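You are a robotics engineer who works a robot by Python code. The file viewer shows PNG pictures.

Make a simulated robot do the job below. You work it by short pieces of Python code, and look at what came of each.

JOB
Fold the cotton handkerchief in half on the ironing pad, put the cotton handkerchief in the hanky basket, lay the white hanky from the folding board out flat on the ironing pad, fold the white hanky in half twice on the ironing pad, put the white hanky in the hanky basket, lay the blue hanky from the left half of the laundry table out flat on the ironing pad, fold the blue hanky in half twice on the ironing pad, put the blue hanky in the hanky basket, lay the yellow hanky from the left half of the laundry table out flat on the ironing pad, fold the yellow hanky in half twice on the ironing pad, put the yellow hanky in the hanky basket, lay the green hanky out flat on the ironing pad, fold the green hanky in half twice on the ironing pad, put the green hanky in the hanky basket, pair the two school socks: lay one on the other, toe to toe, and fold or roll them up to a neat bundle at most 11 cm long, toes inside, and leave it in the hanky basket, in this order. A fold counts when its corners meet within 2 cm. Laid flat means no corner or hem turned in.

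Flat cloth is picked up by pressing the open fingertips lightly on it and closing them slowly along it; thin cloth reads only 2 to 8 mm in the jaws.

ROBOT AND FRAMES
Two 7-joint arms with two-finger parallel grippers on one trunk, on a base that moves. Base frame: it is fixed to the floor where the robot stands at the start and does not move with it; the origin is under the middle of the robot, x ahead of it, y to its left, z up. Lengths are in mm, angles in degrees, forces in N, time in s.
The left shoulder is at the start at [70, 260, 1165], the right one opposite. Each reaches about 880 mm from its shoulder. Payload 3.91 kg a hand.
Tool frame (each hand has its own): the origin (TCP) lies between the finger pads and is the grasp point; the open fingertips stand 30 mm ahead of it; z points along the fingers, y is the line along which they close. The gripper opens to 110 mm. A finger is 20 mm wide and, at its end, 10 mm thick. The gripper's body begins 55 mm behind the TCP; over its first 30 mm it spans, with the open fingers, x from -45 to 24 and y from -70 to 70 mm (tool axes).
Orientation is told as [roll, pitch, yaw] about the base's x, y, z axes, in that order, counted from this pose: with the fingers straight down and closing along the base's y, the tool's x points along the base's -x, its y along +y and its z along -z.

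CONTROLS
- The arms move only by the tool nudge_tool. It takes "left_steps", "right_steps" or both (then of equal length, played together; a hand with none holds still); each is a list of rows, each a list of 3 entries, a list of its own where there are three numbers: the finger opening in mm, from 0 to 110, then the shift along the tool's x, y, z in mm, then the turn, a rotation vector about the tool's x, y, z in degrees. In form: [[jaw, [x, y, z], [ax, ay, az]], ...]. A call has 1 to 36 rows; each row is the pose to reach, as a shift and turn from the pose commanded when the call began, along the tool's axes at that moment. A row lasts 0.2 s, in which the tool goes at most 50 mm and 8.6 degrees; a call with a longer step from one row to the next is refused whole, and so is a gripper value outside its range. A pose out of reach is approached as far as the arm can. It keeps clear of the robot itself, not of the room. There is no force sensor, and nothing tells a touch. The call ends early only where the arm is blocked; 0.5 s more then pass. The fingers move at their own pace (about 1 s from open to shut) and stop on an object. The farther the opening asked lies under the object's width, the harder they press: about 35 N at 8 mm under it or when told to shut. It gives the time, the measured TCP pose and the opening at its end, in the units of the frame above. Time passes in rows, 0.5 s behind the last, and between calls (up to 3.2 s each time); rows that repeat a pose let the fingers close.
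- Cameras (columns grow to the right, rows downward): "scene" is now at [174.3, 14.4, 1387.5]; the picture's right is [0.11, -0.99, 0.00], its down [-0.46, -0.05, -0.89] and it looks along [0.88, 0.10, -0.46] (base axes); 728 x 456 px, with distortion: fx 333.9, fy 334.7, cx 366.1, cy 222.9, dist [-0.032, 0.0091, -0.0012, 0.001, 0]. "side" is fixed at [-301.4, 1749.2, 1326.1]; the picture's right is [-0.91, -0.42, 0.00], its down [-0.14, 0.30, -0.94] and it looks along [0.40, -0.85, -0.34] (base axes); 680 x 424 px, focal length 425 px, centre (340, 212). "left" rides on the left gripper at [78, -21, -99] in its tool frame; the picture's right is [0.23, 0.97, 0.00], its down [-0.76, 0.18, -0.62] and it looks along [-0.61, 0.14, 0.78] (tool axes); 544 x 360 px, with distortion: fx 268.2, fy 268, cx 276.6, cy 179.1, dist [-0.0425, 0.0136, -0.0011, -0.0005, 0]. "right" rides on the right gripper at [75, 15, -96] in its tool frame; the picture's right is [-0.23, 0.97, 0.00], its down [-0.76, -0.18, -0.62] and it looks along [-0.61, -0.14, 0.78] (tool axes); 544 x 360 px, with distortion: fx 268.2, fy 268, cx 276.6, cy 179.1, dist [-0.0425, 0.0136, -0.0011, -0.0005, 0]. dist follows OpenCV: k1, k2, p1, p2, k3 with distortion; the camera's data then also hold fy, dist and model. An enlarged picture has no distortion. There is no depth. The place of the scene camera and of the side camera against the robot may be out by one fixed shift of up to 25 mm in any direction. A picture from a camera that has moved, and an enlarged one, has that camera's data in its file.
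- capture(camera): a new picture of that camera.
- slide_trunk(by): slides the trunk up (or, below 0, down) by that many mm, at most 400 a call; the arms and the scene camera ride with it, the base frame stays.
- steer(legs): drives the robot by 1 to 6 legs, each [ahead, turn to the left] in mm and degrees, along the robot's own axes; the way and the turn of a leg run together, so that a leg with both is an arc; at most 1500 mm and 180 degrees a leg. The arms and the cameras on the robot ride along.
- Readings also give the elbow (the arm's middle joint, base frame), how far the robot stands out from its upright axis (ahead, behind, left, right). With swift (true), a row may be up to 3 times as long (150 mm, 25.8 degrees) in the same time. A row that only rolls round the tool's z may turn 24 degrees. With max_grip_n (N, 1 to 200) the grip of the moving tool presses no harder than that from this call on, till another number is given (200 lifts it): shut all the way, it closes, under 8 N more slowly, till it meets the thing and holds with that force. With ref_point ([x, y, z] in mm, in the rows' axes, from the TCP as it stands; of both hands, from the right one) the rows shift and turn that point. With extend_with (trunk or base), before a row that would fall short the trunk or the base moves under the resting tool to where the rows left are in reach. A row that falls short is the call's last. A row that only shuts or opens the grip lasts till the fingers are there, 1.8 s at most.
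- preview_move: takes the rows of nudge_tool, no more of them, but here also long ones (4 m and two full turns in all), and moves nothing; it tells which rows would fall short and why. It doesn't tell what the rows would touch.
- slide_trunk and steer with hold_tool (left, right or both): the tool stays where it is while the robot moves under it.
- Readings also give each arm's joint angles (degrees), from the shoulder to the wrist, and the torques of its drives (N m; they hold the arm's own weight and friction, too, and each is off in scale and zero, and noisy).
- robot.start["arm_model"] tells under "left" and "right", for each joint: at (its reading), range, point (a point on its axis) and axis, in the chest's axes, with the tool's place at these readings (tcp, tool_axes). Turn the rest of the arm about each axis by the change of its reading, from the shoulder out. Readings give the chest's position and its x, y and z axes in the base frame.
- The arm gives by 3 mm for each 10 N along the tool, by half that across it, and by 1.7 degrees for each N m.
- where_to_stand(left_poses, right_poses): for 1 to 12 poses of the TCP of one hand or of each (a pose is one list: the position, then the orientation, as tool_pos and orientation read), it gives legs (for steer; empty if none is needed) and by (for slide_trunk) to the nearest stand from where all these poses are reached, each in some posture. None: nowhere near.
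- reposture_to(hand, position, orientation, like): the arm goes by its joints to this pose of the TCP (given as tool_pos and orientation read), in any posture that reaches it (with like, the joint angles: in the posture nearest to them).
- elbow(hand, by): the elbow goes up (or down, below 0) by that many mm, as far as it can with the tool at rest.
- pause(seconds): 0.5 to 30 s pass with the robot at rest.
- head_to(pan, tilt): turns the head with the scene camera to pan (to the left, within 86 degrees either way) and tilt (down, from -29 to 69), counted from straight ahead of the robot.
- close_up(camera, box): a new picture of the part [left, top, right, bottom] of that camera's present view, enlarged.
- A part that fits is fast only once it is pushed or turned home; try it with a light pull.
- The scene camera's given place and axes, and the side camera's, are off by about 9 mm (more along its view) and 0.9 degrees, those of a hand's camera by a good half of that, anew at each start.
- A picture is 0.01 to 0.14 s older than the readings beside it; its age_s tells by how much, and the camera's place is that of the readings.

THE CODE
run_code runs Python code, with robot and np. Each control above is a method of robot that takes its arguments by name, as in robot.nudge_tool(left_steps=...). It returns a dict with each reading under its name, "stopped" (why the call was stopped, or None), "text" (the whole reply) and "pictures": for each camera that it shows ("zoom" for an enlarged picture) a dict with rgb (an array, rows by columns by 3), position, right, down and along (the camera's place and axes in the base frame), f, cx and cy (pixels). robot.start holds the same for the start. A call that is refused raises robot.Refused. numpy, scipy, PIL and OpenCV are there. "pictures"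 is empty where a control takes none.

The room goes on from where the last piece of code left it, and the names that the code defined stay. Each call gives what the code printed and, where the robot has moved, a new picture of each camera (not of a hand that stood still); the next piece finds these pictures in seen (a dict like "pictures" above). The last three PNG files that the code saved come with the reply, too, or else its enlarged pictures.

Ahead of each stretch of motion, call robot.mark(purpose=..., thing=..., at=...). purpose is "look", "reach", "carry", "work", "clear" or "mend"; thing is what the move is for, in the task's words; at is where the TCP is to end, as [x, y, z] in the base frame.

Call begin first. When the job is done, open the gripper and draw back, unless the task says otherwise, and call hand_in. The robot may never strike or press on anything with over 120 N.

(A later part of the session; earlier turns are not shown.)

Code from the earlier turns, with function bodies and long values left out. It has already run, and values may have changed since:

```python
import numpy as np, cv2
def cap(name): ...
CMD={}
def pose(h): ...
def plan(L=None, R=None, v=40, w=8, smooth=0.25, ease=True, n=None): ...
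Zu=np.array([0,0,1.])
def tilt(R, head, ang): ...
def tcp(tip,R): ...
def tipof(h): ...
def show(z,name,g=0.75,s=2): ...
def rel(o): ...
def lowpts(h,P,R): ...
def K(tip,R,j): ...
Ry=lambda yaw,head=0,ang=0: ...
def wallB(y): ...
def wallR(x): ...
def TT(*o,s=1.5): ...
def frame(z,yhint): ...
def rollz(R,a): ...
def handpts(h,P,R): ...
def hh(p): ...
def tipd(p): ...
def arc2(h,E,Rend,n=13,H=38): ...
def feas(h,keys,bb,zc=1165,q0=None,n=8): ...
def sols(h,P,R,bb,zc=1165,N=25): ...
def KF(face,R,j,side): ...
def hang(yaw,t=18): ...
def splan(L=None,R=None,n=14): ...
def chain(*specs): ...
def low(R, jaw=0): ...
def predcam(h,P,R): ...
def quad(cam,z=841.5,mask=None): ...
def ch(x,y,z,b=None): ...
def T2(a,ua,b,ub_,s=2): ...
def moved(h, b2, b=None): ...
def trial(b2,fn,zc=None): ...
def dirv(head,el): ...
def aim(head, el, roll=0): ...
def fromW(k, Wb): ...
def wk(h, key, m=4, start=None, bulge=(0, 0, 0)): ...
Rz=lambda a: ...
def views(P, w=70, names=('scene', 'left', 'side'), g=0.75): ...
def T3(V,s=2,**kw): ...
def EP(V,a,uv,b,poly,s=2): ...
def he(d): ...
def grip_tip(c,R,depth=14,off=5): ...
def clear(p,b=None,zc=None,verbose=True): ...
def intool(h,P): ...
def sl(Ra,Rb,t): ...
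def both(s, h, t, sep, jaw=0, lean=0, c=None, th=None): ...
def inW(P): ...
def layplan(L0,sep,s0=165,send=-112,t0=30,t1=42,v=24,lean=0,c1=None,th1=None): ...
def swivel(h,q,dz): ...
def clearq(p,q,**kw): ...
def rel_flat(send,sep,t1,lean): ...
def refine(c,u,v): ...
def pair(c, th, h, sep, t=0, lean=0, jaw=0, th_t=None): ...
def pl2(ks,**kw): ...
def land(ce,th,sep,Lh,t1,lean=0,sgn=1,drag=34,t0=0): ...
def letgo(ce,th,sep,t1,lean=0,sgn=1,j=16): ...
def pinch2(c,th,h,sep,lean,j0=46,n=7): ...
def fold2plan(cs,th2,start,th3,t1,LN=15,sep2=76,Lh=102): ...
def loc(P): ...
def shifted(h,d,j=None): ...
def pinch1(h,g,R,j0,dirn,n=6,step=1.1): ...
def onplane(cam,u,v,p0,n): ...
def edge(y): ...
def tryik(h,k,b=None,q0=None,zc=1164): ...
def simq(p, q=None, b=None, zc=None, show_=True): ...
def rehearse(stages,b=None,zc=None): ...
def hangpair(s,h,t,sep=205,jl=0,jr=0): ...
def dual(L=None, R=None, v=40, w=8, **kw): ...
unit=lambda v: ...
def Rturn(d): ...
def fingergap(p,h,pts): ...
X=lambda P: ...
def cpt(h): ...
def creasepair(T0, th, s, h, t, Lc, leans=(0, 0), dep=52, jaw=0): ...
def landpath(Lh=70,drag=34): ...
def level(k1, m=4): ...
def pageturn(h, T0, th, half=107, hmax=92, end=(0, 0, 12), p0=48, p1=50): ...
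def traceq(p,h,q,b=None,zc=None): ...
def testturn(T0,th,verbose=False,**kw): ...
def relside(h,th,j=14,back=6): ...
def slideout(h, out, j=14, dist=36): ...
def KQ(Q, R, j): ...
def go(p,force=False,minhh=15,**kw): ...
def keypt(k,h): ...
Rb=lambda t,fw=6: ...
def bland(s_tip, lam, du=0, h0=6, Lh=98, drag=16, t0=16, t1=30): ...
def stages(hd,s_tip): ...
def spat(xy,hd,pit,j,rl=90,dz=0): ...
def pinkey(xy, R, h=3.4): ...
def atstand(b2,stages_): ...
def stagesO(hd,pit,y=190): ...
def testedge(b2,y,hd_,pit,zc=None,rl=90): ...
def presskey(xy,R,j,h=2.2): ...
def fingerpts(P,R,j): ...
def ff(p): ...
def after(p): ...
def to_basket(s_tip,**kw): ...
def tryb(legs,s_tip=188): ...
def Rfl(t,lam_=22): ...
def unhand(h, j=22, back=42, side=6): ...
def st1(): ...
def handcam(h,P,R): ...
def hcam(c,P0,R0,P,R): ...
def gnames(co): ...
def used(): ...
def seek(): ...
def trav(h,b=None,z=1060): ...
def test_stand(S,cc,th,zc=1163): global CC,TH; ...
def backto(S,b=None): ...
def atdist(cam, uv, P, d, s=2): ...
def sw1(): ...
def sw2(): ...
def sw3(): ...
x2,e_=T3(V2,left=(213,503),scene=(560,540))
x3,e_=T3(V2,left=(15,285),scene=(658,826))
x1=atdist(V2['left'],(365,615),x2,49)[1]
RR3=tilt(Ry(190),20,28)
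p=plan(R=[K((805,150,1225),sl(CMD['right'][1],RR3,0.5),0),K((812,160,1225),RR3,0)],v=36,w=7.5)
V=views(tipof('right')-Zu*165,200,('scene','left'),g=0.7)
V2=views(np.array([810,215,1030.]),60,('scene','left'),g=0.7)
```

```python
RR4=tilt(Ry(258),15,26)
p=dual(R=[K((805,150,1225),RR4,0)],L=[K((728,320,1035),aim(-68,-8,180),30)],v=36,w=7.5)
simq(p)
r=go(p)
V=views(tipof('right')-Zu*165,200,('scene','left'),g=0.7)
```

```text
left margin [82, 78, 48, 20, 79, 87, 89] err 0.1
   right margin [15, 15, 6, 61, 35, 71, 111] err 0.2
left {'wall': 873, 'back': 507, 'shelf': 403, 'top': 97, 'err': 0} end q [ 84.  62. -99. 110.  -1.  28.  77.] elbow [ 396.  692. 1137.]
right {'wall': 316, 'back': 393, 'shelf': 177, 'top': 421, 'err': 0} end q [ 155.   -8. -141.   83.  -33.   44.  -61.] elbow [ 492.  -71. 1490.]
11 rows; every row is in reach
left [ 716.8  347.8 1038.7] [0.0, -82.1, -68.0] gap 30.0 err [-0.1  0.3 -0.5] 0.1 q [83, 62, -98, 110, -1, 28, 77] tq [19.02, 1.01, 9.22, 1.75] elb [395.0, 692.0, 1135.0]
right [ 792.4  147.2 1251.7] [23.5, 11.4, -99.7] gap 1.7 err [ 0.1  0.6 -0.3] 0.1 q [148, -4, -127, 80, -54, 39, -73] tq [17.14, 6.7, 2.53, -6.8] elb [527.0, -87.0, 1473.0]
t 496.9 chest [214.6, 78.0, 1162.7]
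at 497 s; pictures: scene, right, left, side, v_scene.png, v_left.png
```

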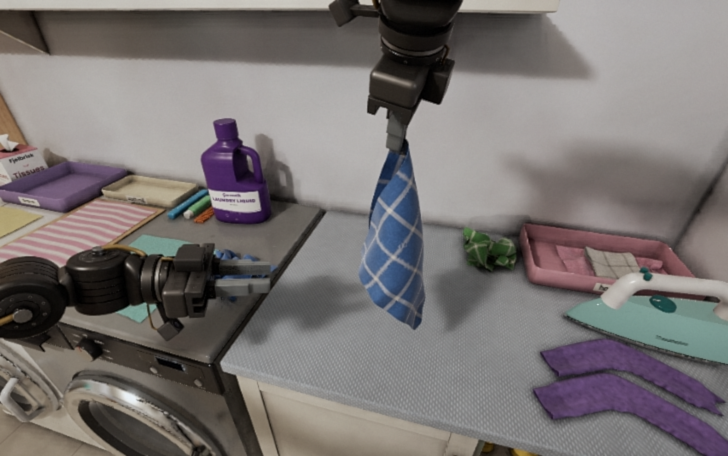

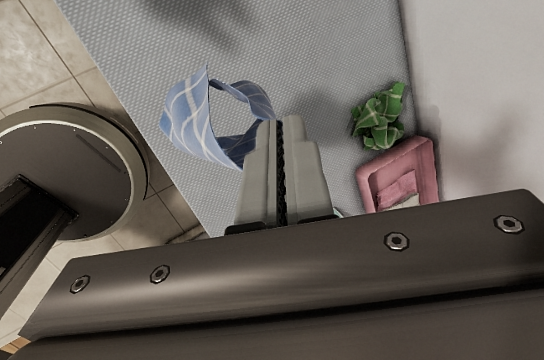

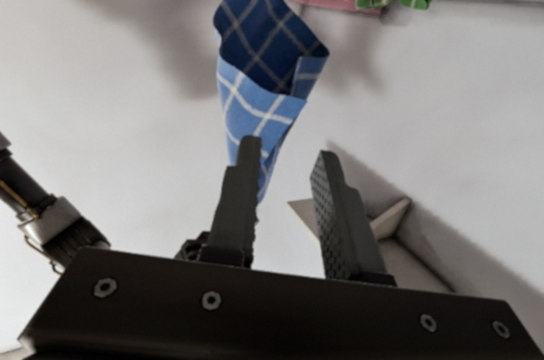

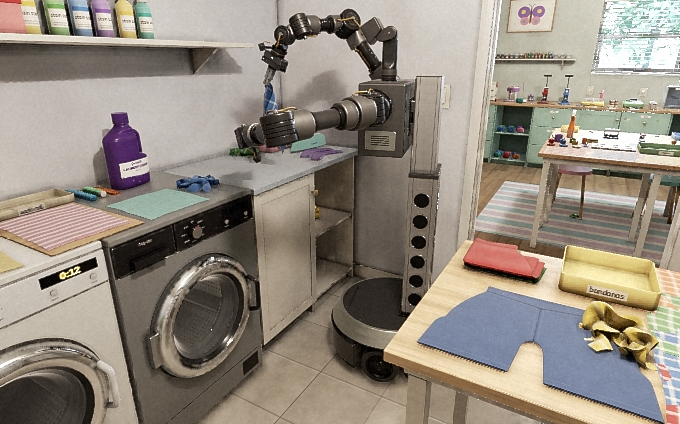

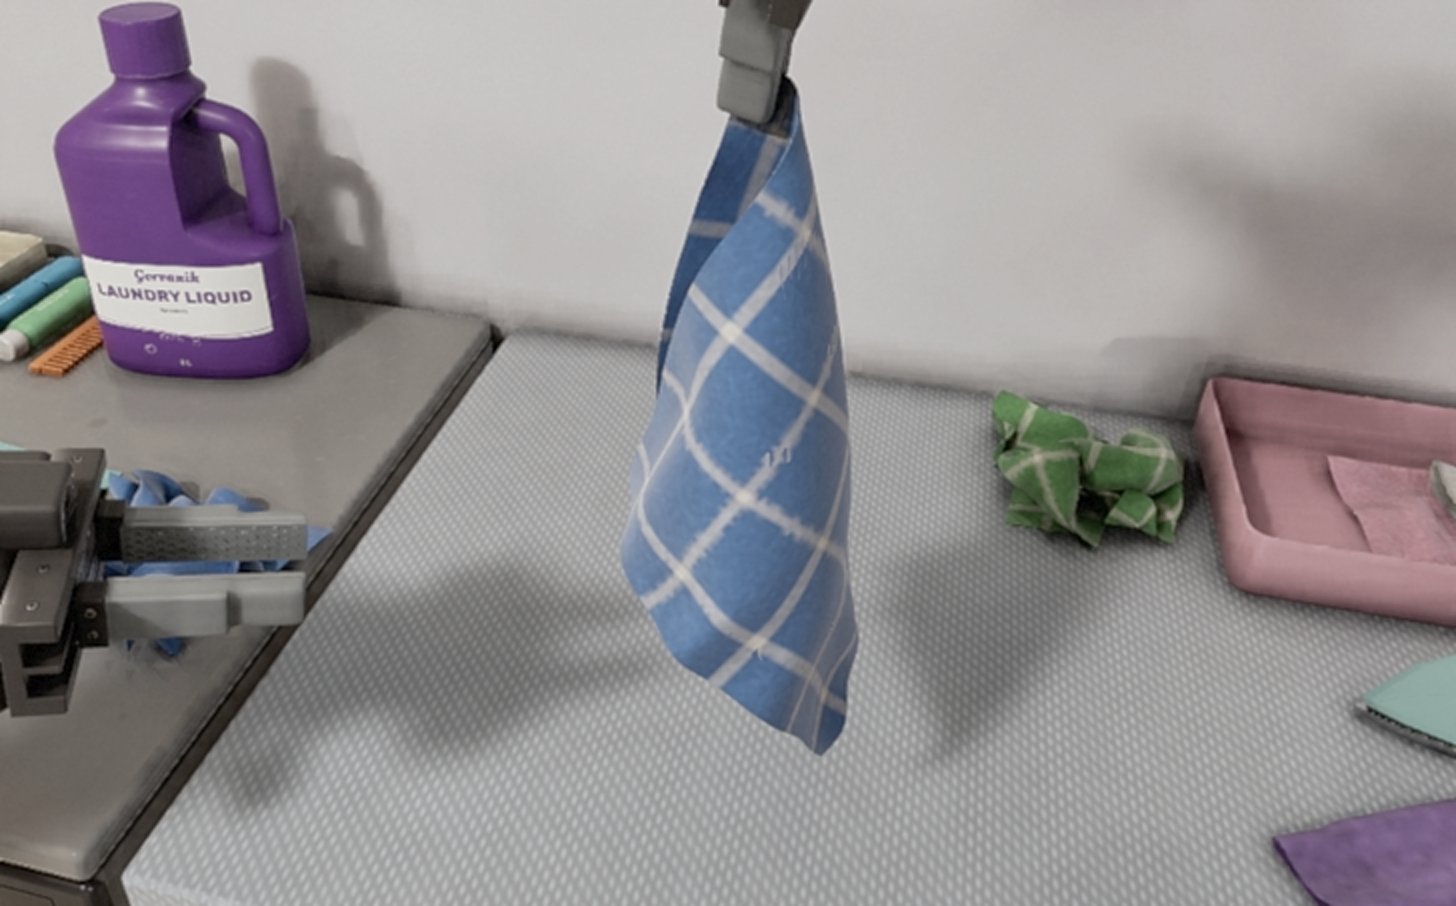

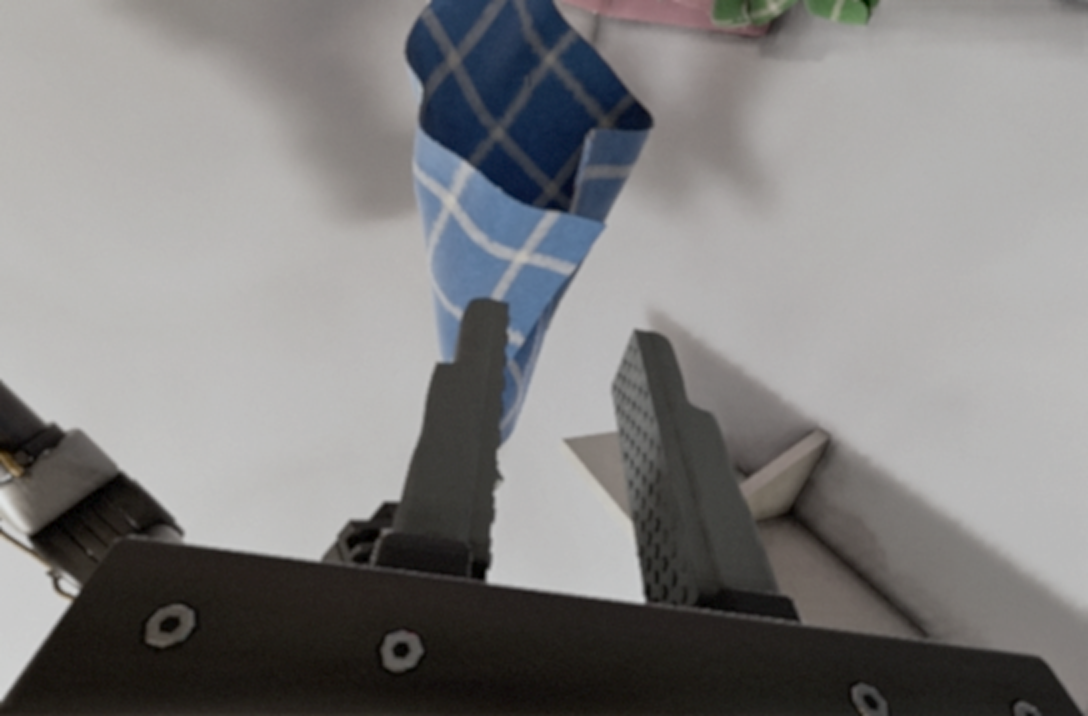

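```python
V=views(tipof('right')-Zu*165,200,('scene','left'),g=0.7)
c_=cap('right');show(c_,'r.png',0.8,2)
```

```text
at 497 s; pictures: v_scene.png, v_left.png, r.png
```

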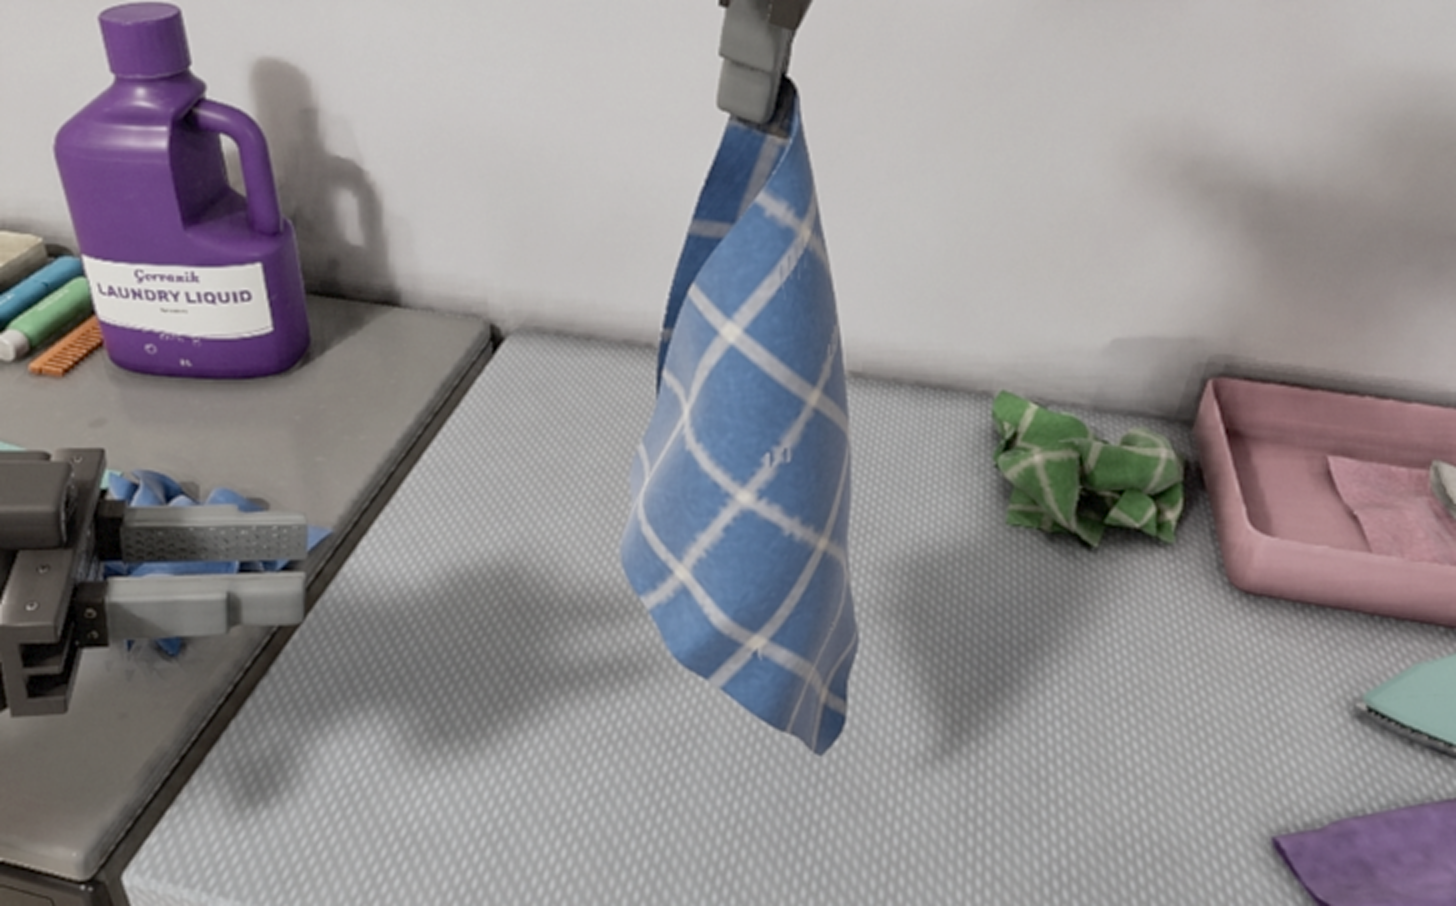

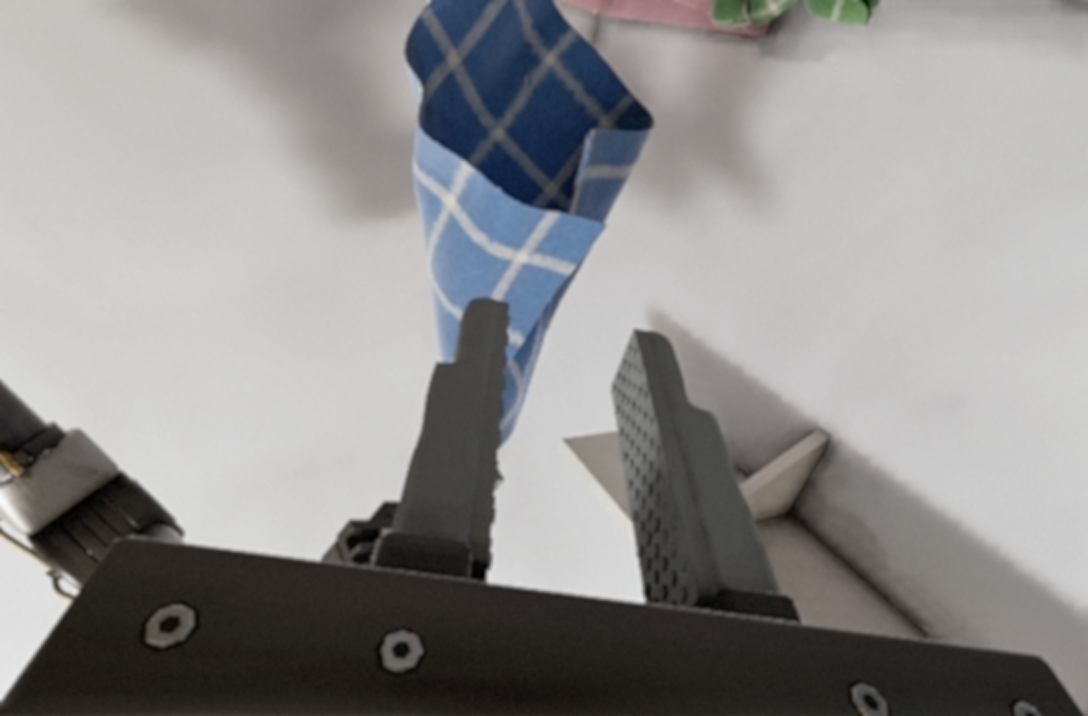

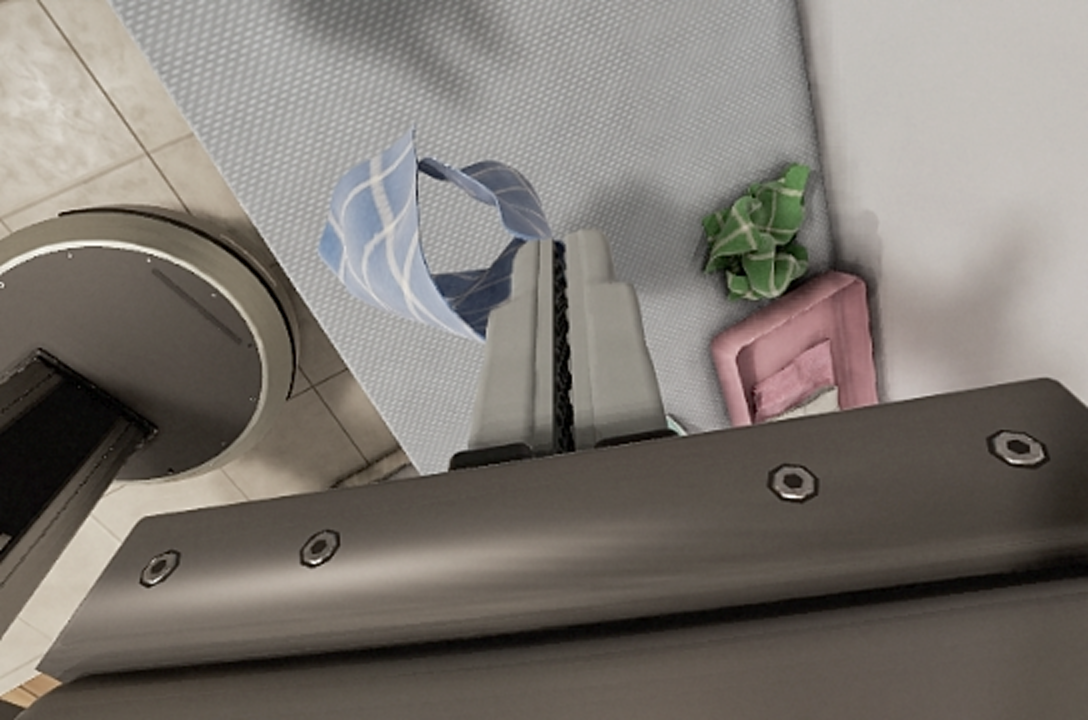

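```python
RR5=tilt(Ry(305),72,40)
print(np.round(RR5[:,2]-RR5[:,0],2),np.round(RR5[:,1],2))
p=plan(R=[K((795,165,1225),RR5,0)],v=36,w=7.5)
simq(p)
r=go(p)
V=views(tipof('right')-Zu*165,200,('scene','left'),g=0.7)
```

```text
[ 0.82 -0.07 -1.15] [0.76 0.4  0.51]
   right margin [22, 22, 21, 53, 32, 78, 65] err 0.2
right {'wall': 233, 'back': 386, 'shelf': 179, 'top': 393, 'err': 0} end q [ 141.   17. -122.   91.  -27.   33. -107.] elbow [ 580. -218. 1439.]
8 rows; every row is in reach
left [ 717.   348.1 1038.6] [-0.1, -82.1, -67.9] gap 30.0 err [ 0.1  0.6 -0.6] 0.1 q [83, 62, -98, 110, -1, 28, 77] tq [18.48, 1.52, 9.51, 1.46] elb [395.0, 692.0, 1135.0]
right [ 789.3  147.3 1248.2] [33.8, 22.7, -48.0] gap 1.7 err [0.3 0.6 0.2] 0.1 q [141, 18, -121, 91, -28, 33, -107] tq [19.5, 0.58, 5.57, -6.28] elb [581.0, -218.0, 1438.0]
t 499.4 chest [214.7, 78.3, 1162.7]
at 502 s; pictures: scene, right, side, v_scene.png, v_left.png
```

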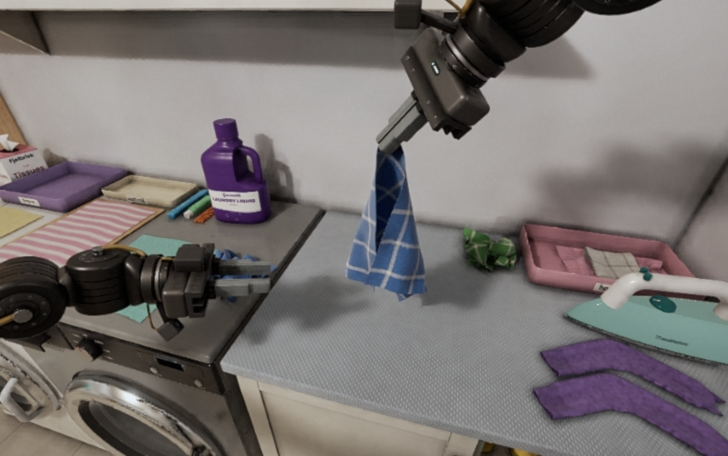

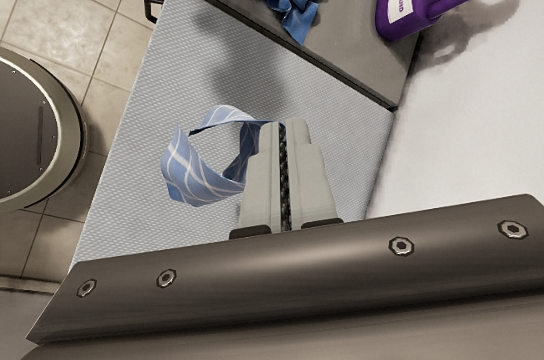

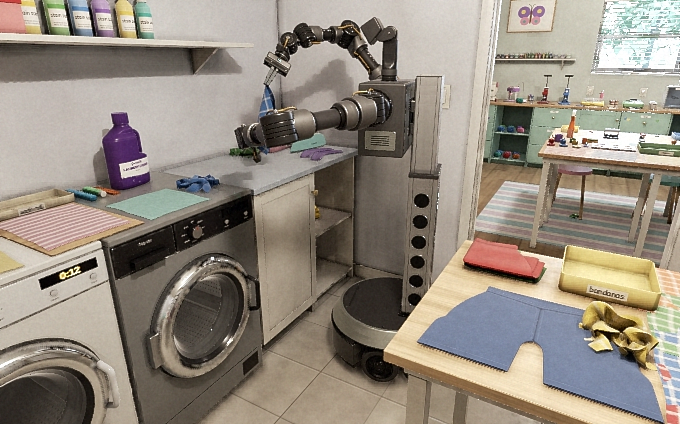

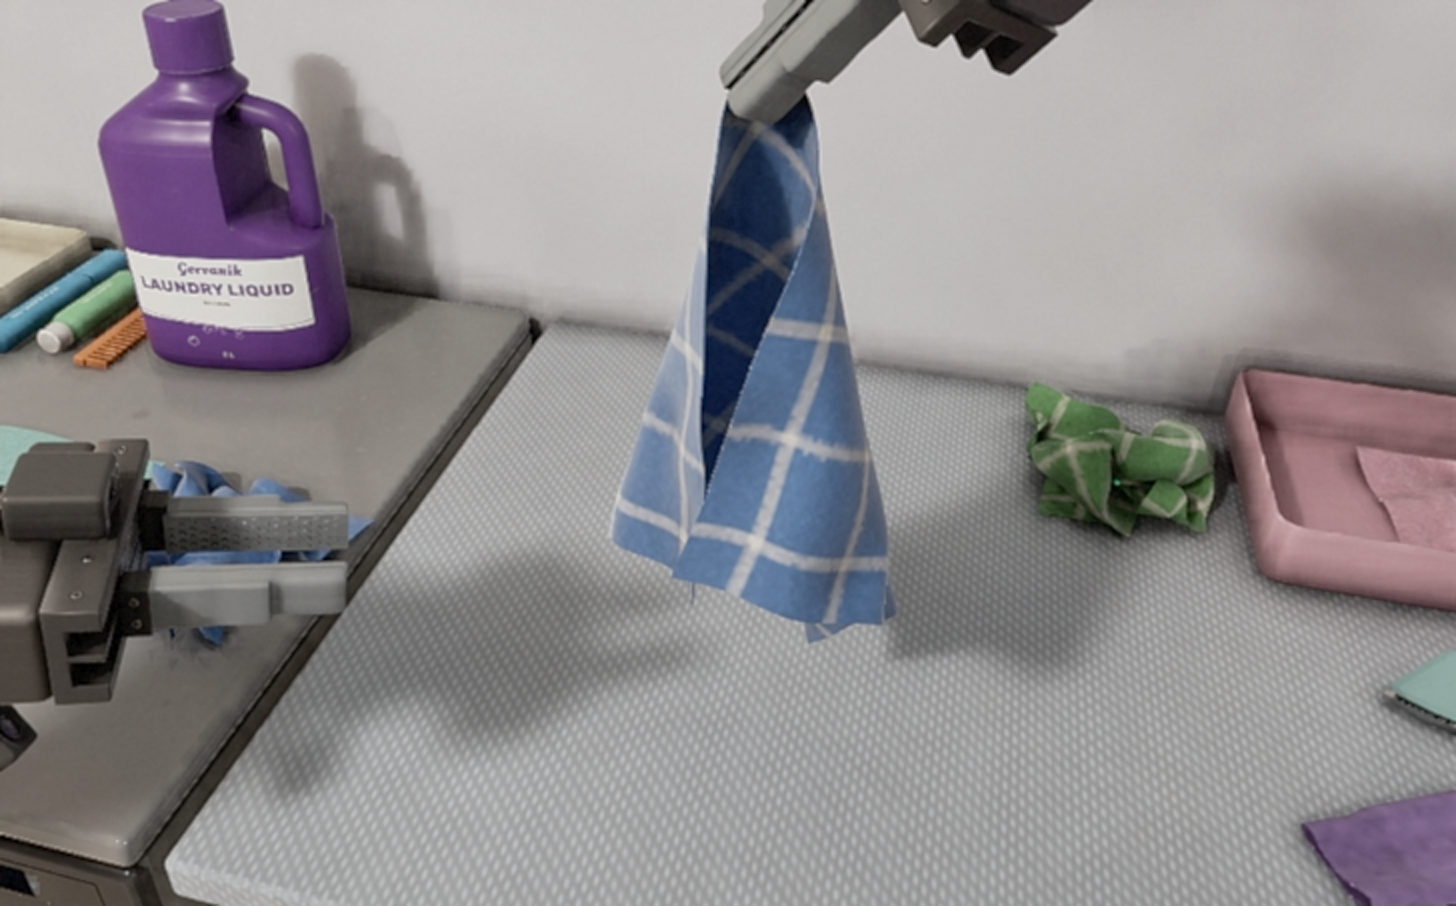

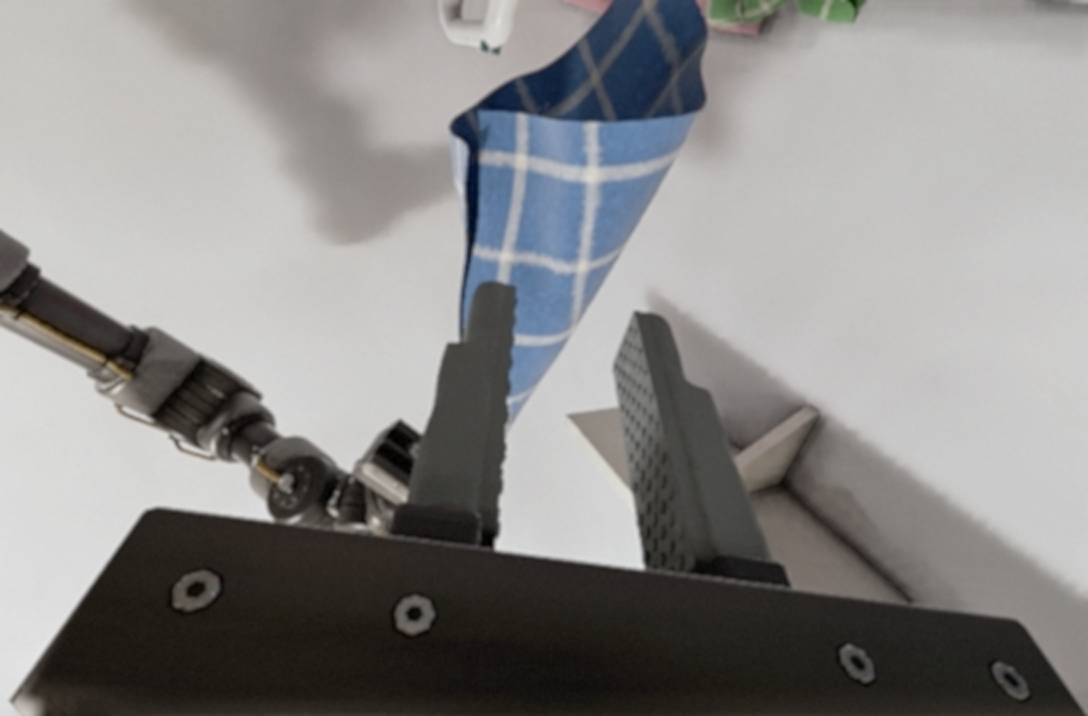

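```python
Ac,e_=T3(V,scene=(674,577),left=(450,125));print(Ac,e_)
V=views(Ac+np.array([10,-5,10]),50,('scene','left','right'),g=0.7)
```

```text
[ 738.5  177.9 1019.9] [11.1, 11.1]
at 505 s; pictures: v_scene.png, v_left.png, v_right.png
```

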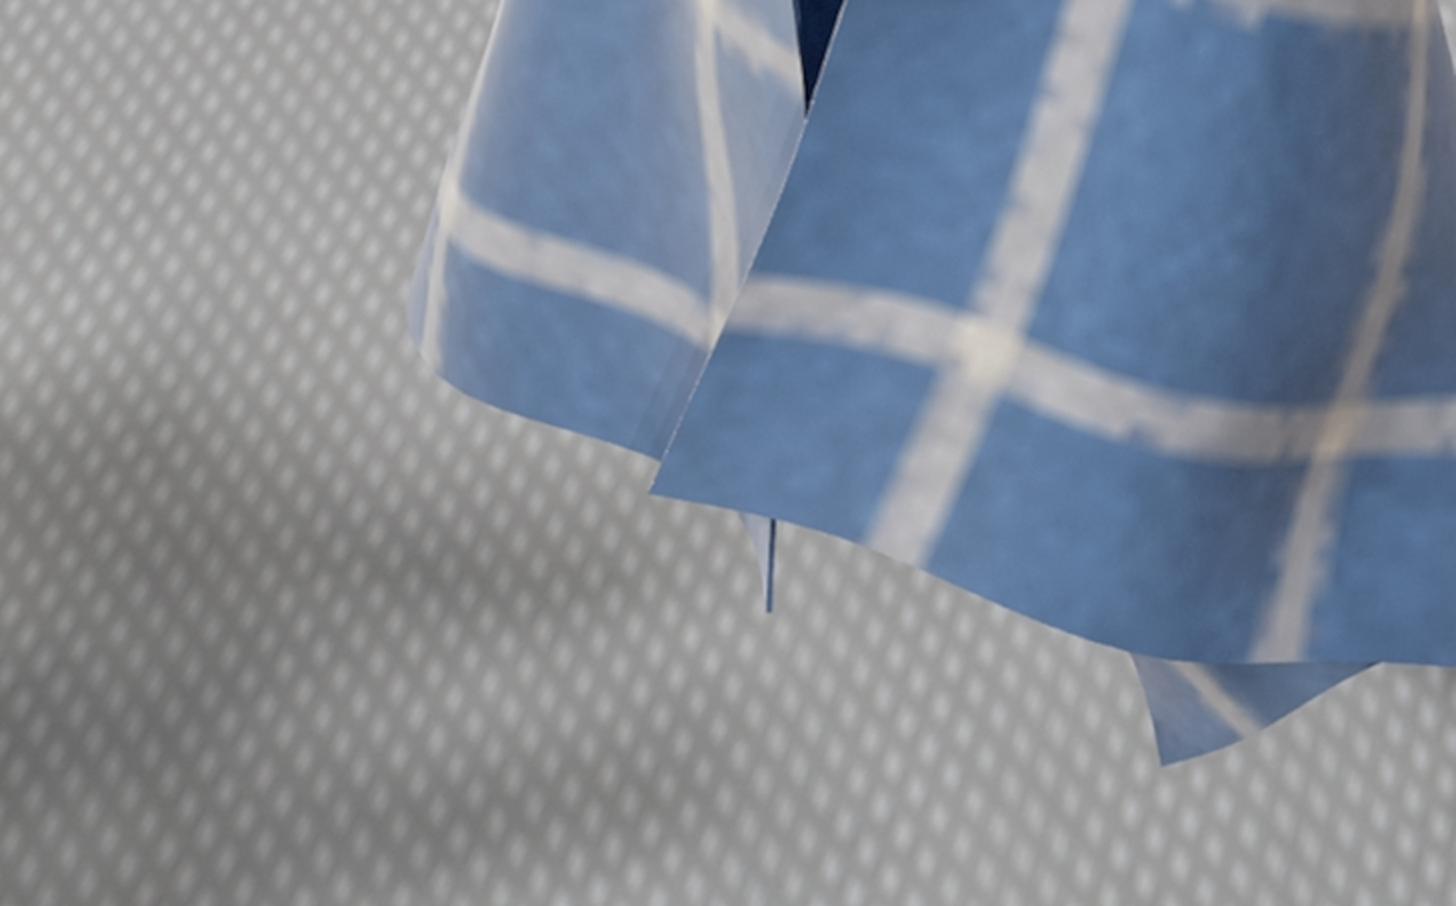

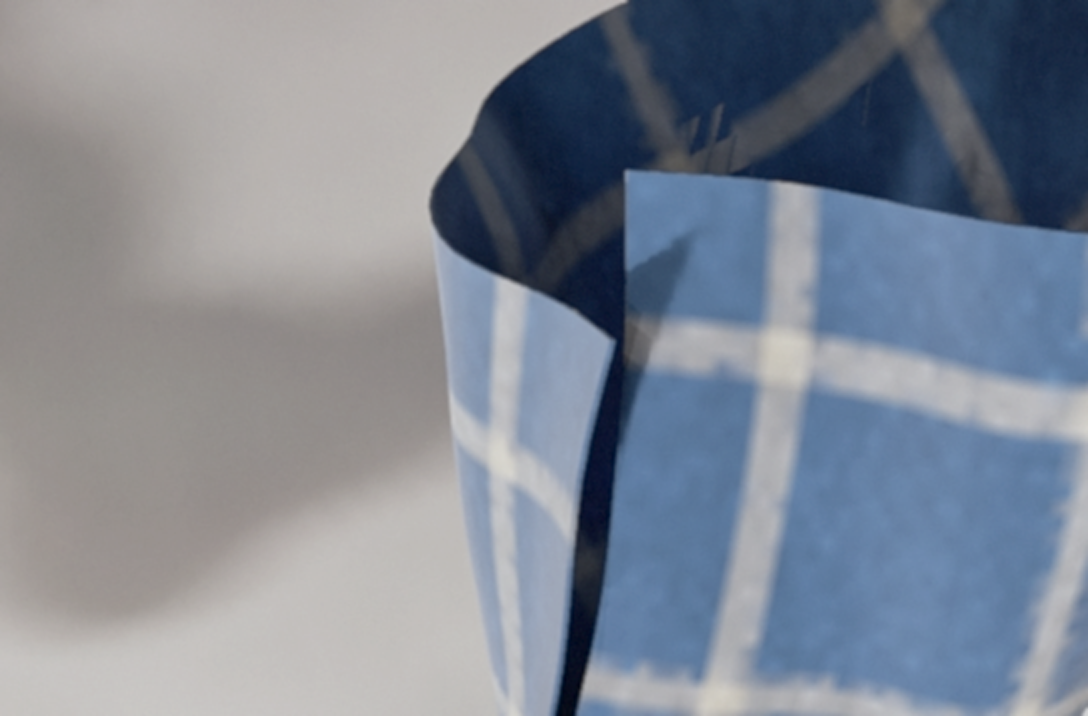

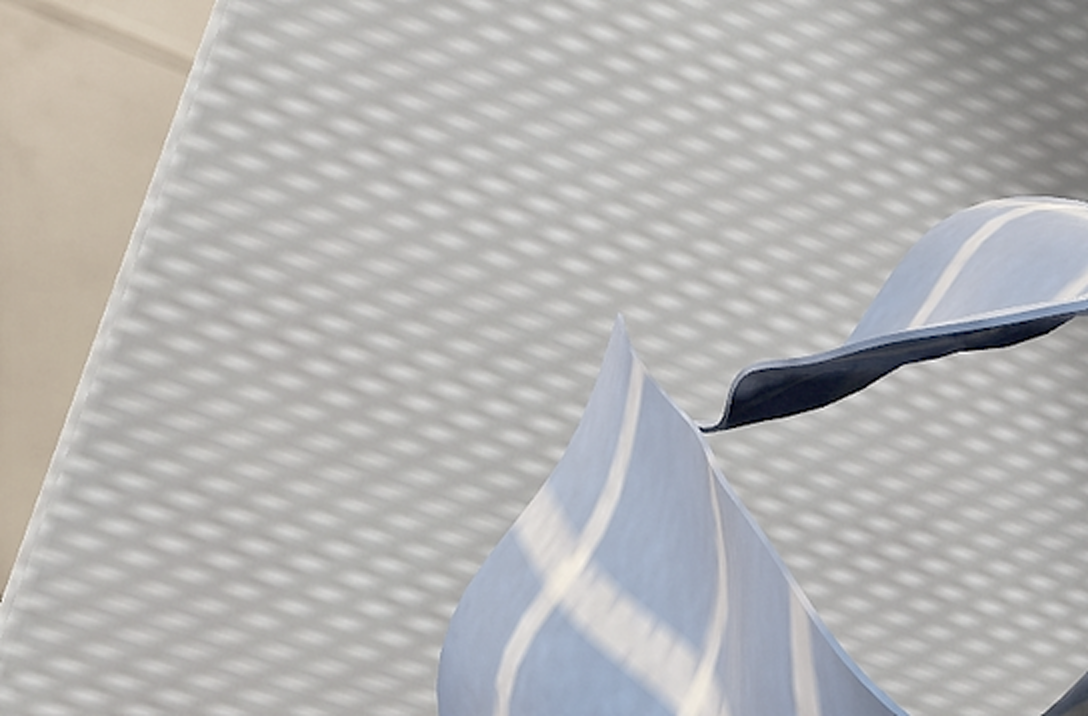

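```python
Ac,e_=T3(V,scene=(650,492),left=(615,341),right=(619,313));print('A',Ac,e_)
for nm,kw in[('hem25',dict(scene=(895,556),left=(512,283),right=(530,497))),('x25',dict(scene=(988,348),left=(500,458),right=(567,570))),('vhem',dict(scene=(738,303),left=(572,525))),
             ('D',dict(scene=(769,611),left=(626,170))),('Dx',dict(scene=(722,330),left=(786,352))),('Dhem',dict(scene=(790,70),left=(625,335)))]: print(nm,T3(V,**kw))
```

```text
A [ 753.3  182.8 1021.9] [2.0, 1.4, 1.6]
hem25 (array([ 747.7,  155.3, 1022. ]), [2.0, 1.4, 1.9])
x25 (array([ 752.6,  146.8, 1048.3]), [1.8, 1.3, 1.8])
vhem (array([ 753.8,  173.9, 1049. ]), [1.5, 1.5])
D (array([ 754.7,  169.4, 1003.9]), [1.1, 1.1])
Dx (array([ 778.9,  178.8, 1021.9]), [0.1, 0.1])
Dhem (array([ 773.7,  165.6, 1041.6]), [19.1, 19.1])
at 505 s; pictures: none, as the robot has not moved
```

```python
Rl=aim(-92,-4,180)
tl=np.array([751.5,168.5,1028.])
robot.mark(purpose='reach',thing='blue hanky',at=[float(x) for x in tcp(tl,Rl)])
p=plan(L=[K(tl-Rl[:,2]*75+np.array([-4,0,2]),sl(CMD['left'][1],Rl,0.8),22),K(tl-Rl[:,2]*32,Rl,20)],v=32,w=7)
simq(p)
r=go(p)
V=views(Ac+np.array([5,0,5]),40,('scene','left','right'),g=0.7)
```

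```text
left margin [87, 61, 49, 37, 83, 66, 95] err 0.4
left {'wall': 812, 'back': 434, 'shelf': 360, 'top': 87, 'err': 0} end q [ 82.  38. -97.  89.  -1.  49.  76.] elbow [ 519.  603. 1116.]
6 rows; every row is in reach
left [ 753.9  230.2 1031.9] [-1.8, -86.2, -90.3] gap 20.0 err [ 0.2 -0.1 -0.4] 0.3 q [81, 38, -95, 89, -3, 49, 75] tq [24.54, 1.53, 8.67, 2.32] elb [518.0, 603.0, 1111.0]
right [ 789.3  146.9 1248.2] [33.8, 22.7, -48.1] gap 1.7 err [0.3 0.2 0.2] 0.1 q [141, 18, -121, 91, -28, 33, -107] tq [18.77, 0.62, 5.54, -6.36] elb [581.0, -218.0, 1438.0]
t 506.3 chest [214.7, 77.9, 1162.7]
at 507 s; pictures: scene, left, side, v_scene.png, v_left.png, v_right.png
```

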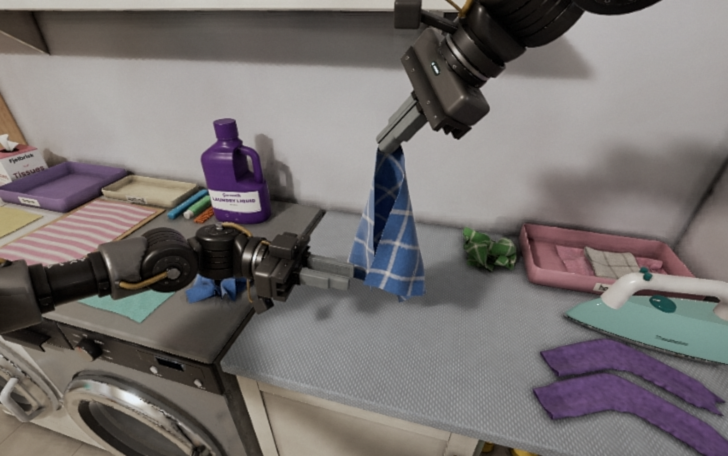

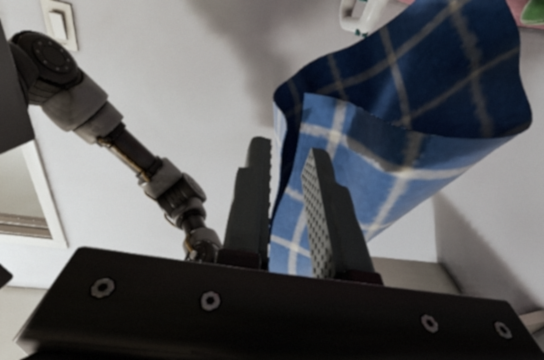

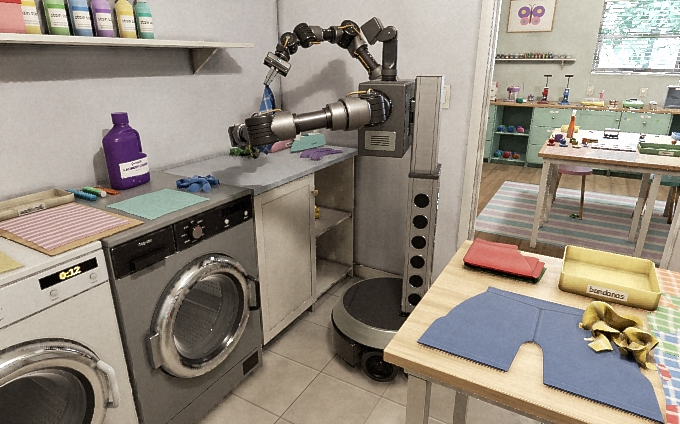

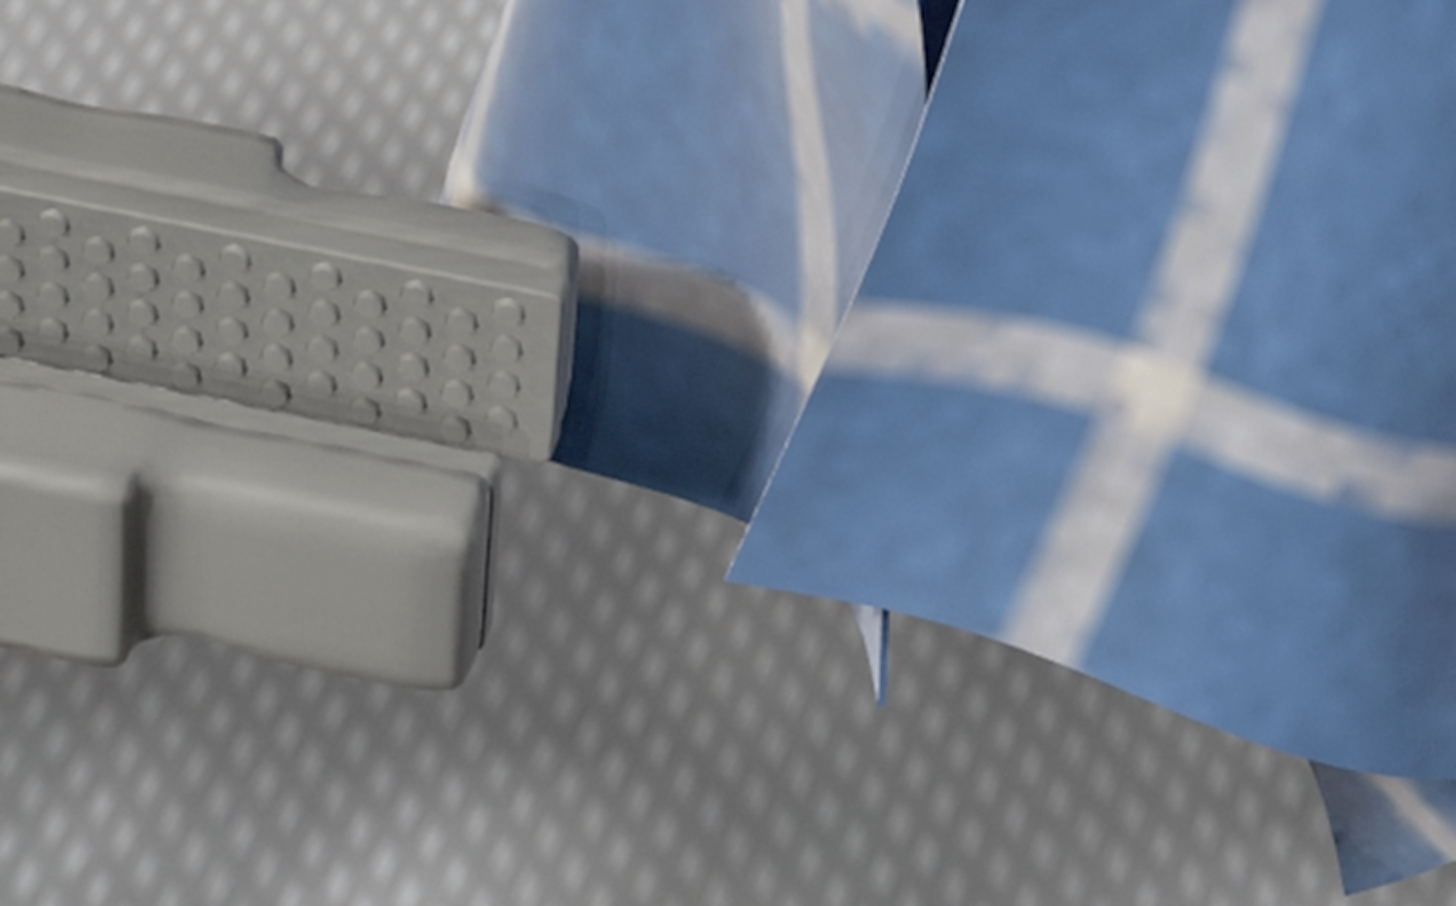

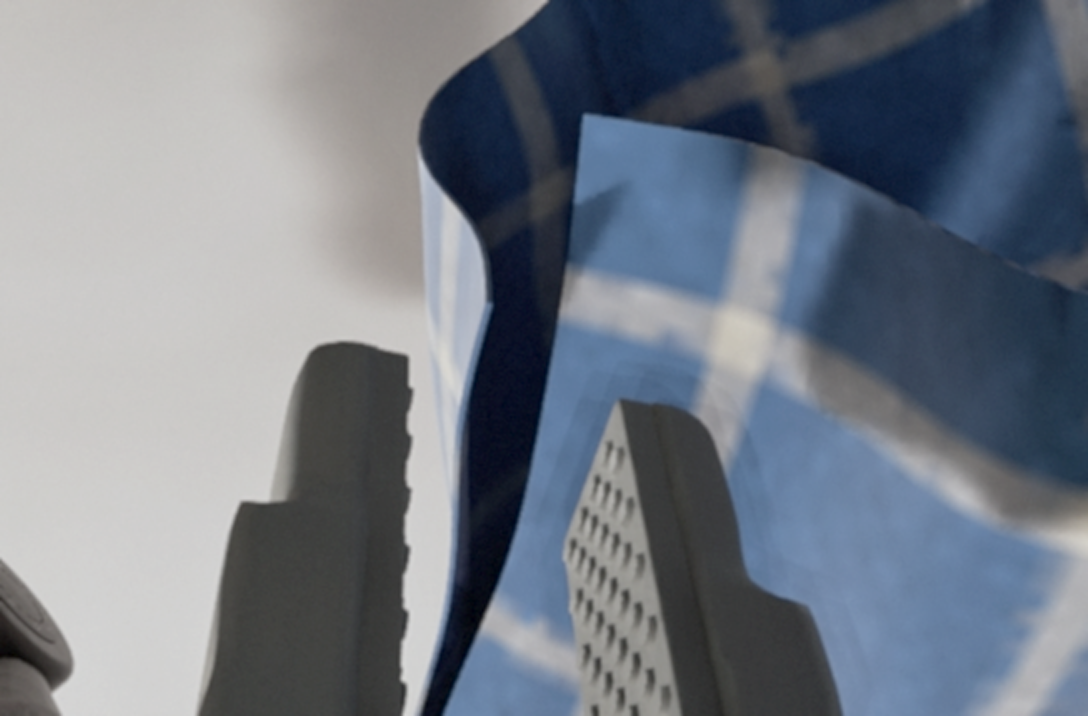

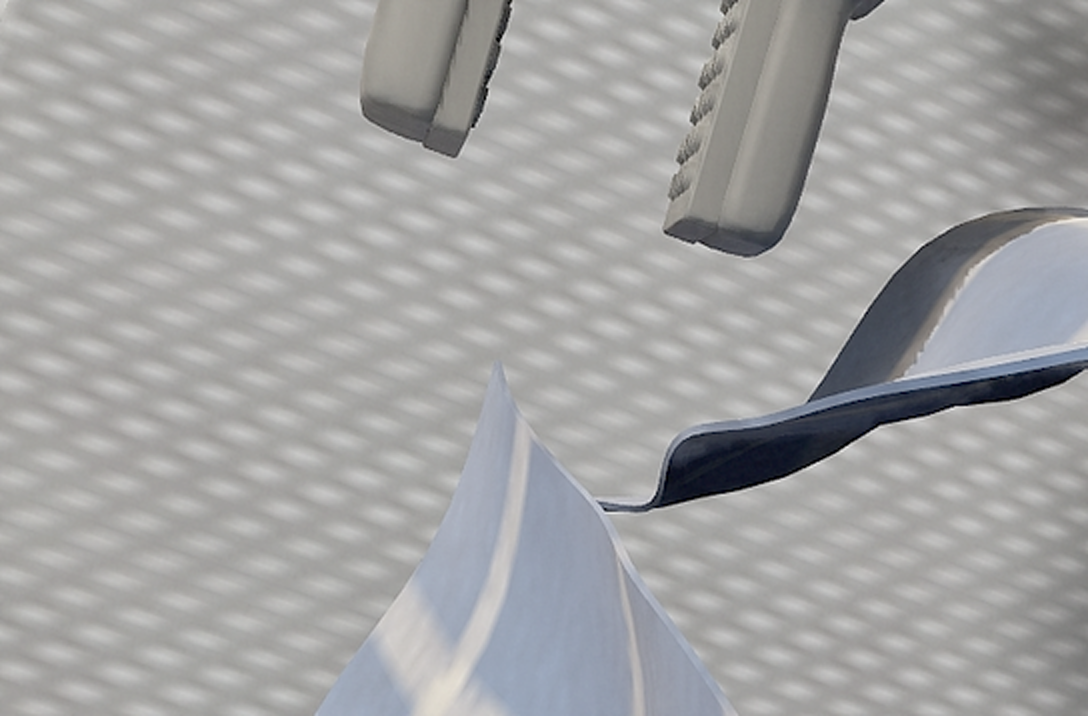

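```python
for nm,kw in[('A',dict(scene=(727,579),left=(490,303))),('x25',dict(scene=(1160,392),left=(448,365))),('vhem',dict(scene=(840,335),left=(462,440))),('D',dict(scene=(882,704),left=(584,114))),('Dx',dict(scene=(818,355),left=(742,342)))]:
    q_,e_=T3(V,**kw);print(nm,q_,e_,intool('left',q_))
```

```text
A [ 750.5  182.  1021. ] [0.7, 0.7] [ 7.7 -1.6 48.9]
x25 [ 751.5  145.4 1047.2] [0.7, 0.7] [-20.9   0.7  83.6]
vhem [ 753.9  172.5 1045.1] [1.0, 1.0] [-17.    2.1  56.7]
D [ 756.5  168.8 1002.7] [0.5, 0.5] [25.1  4.9 63.1]
Dx [ 780.3  178.6 1021. ] [0.2, 0.2] [ 7.5 28.3 51.2]
at 507 s; pictures: none, as the robot has not moved
```

```python
Pn,Rn=pose('left');Rl=CMD['left'][1];Pg=Pn+Rn@np.array([1,-2,33.5])
p=chain(lambda:plan(L=[(Pg,Rl,15)],v=14),lambda:{'left':[(Pg,Rl,0)]})
r=go(p)
V=views(tipof('left'),40,('scene','left','right'),g=0.7)
```

```text
left {'wall': 779, 'back': 434, 'shelf': 361, 'top': 83, 'err': 0} end q [ 81.  36. -95.  91.  -3.  45.  75.] elbow [ 530.  588. 1107.]
5 rows; every row is in reach
left [ 750.6  197.4 1028.1] [-2.7, -86.2, -89.3] gap 0.0 err [-0.1  0.5 -0.6] 0.3 q [81, 36, -97, 91, -1, 45, 76] tq [24.06, 1.82, 8.89, 2.42] elb [530.0, 588.0, 1109.0]
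right [ 789.3  146.8 1248.2] [33.8, 22.6, -48.1] gap 1.7 err [0.3 0.1 0.2] 0.2 q [141, 18, -121, 91, -28, 33, -107] tq [18.81, 0.1, 5.44, -6.13] elb [581.0, -218.0, 1438.0]
t 508.8 chest [214.7, 77.9, 1163.4]
at 509 s; pictures: scene, left, side, v_scene.png, v_left.png, v_right.png
```

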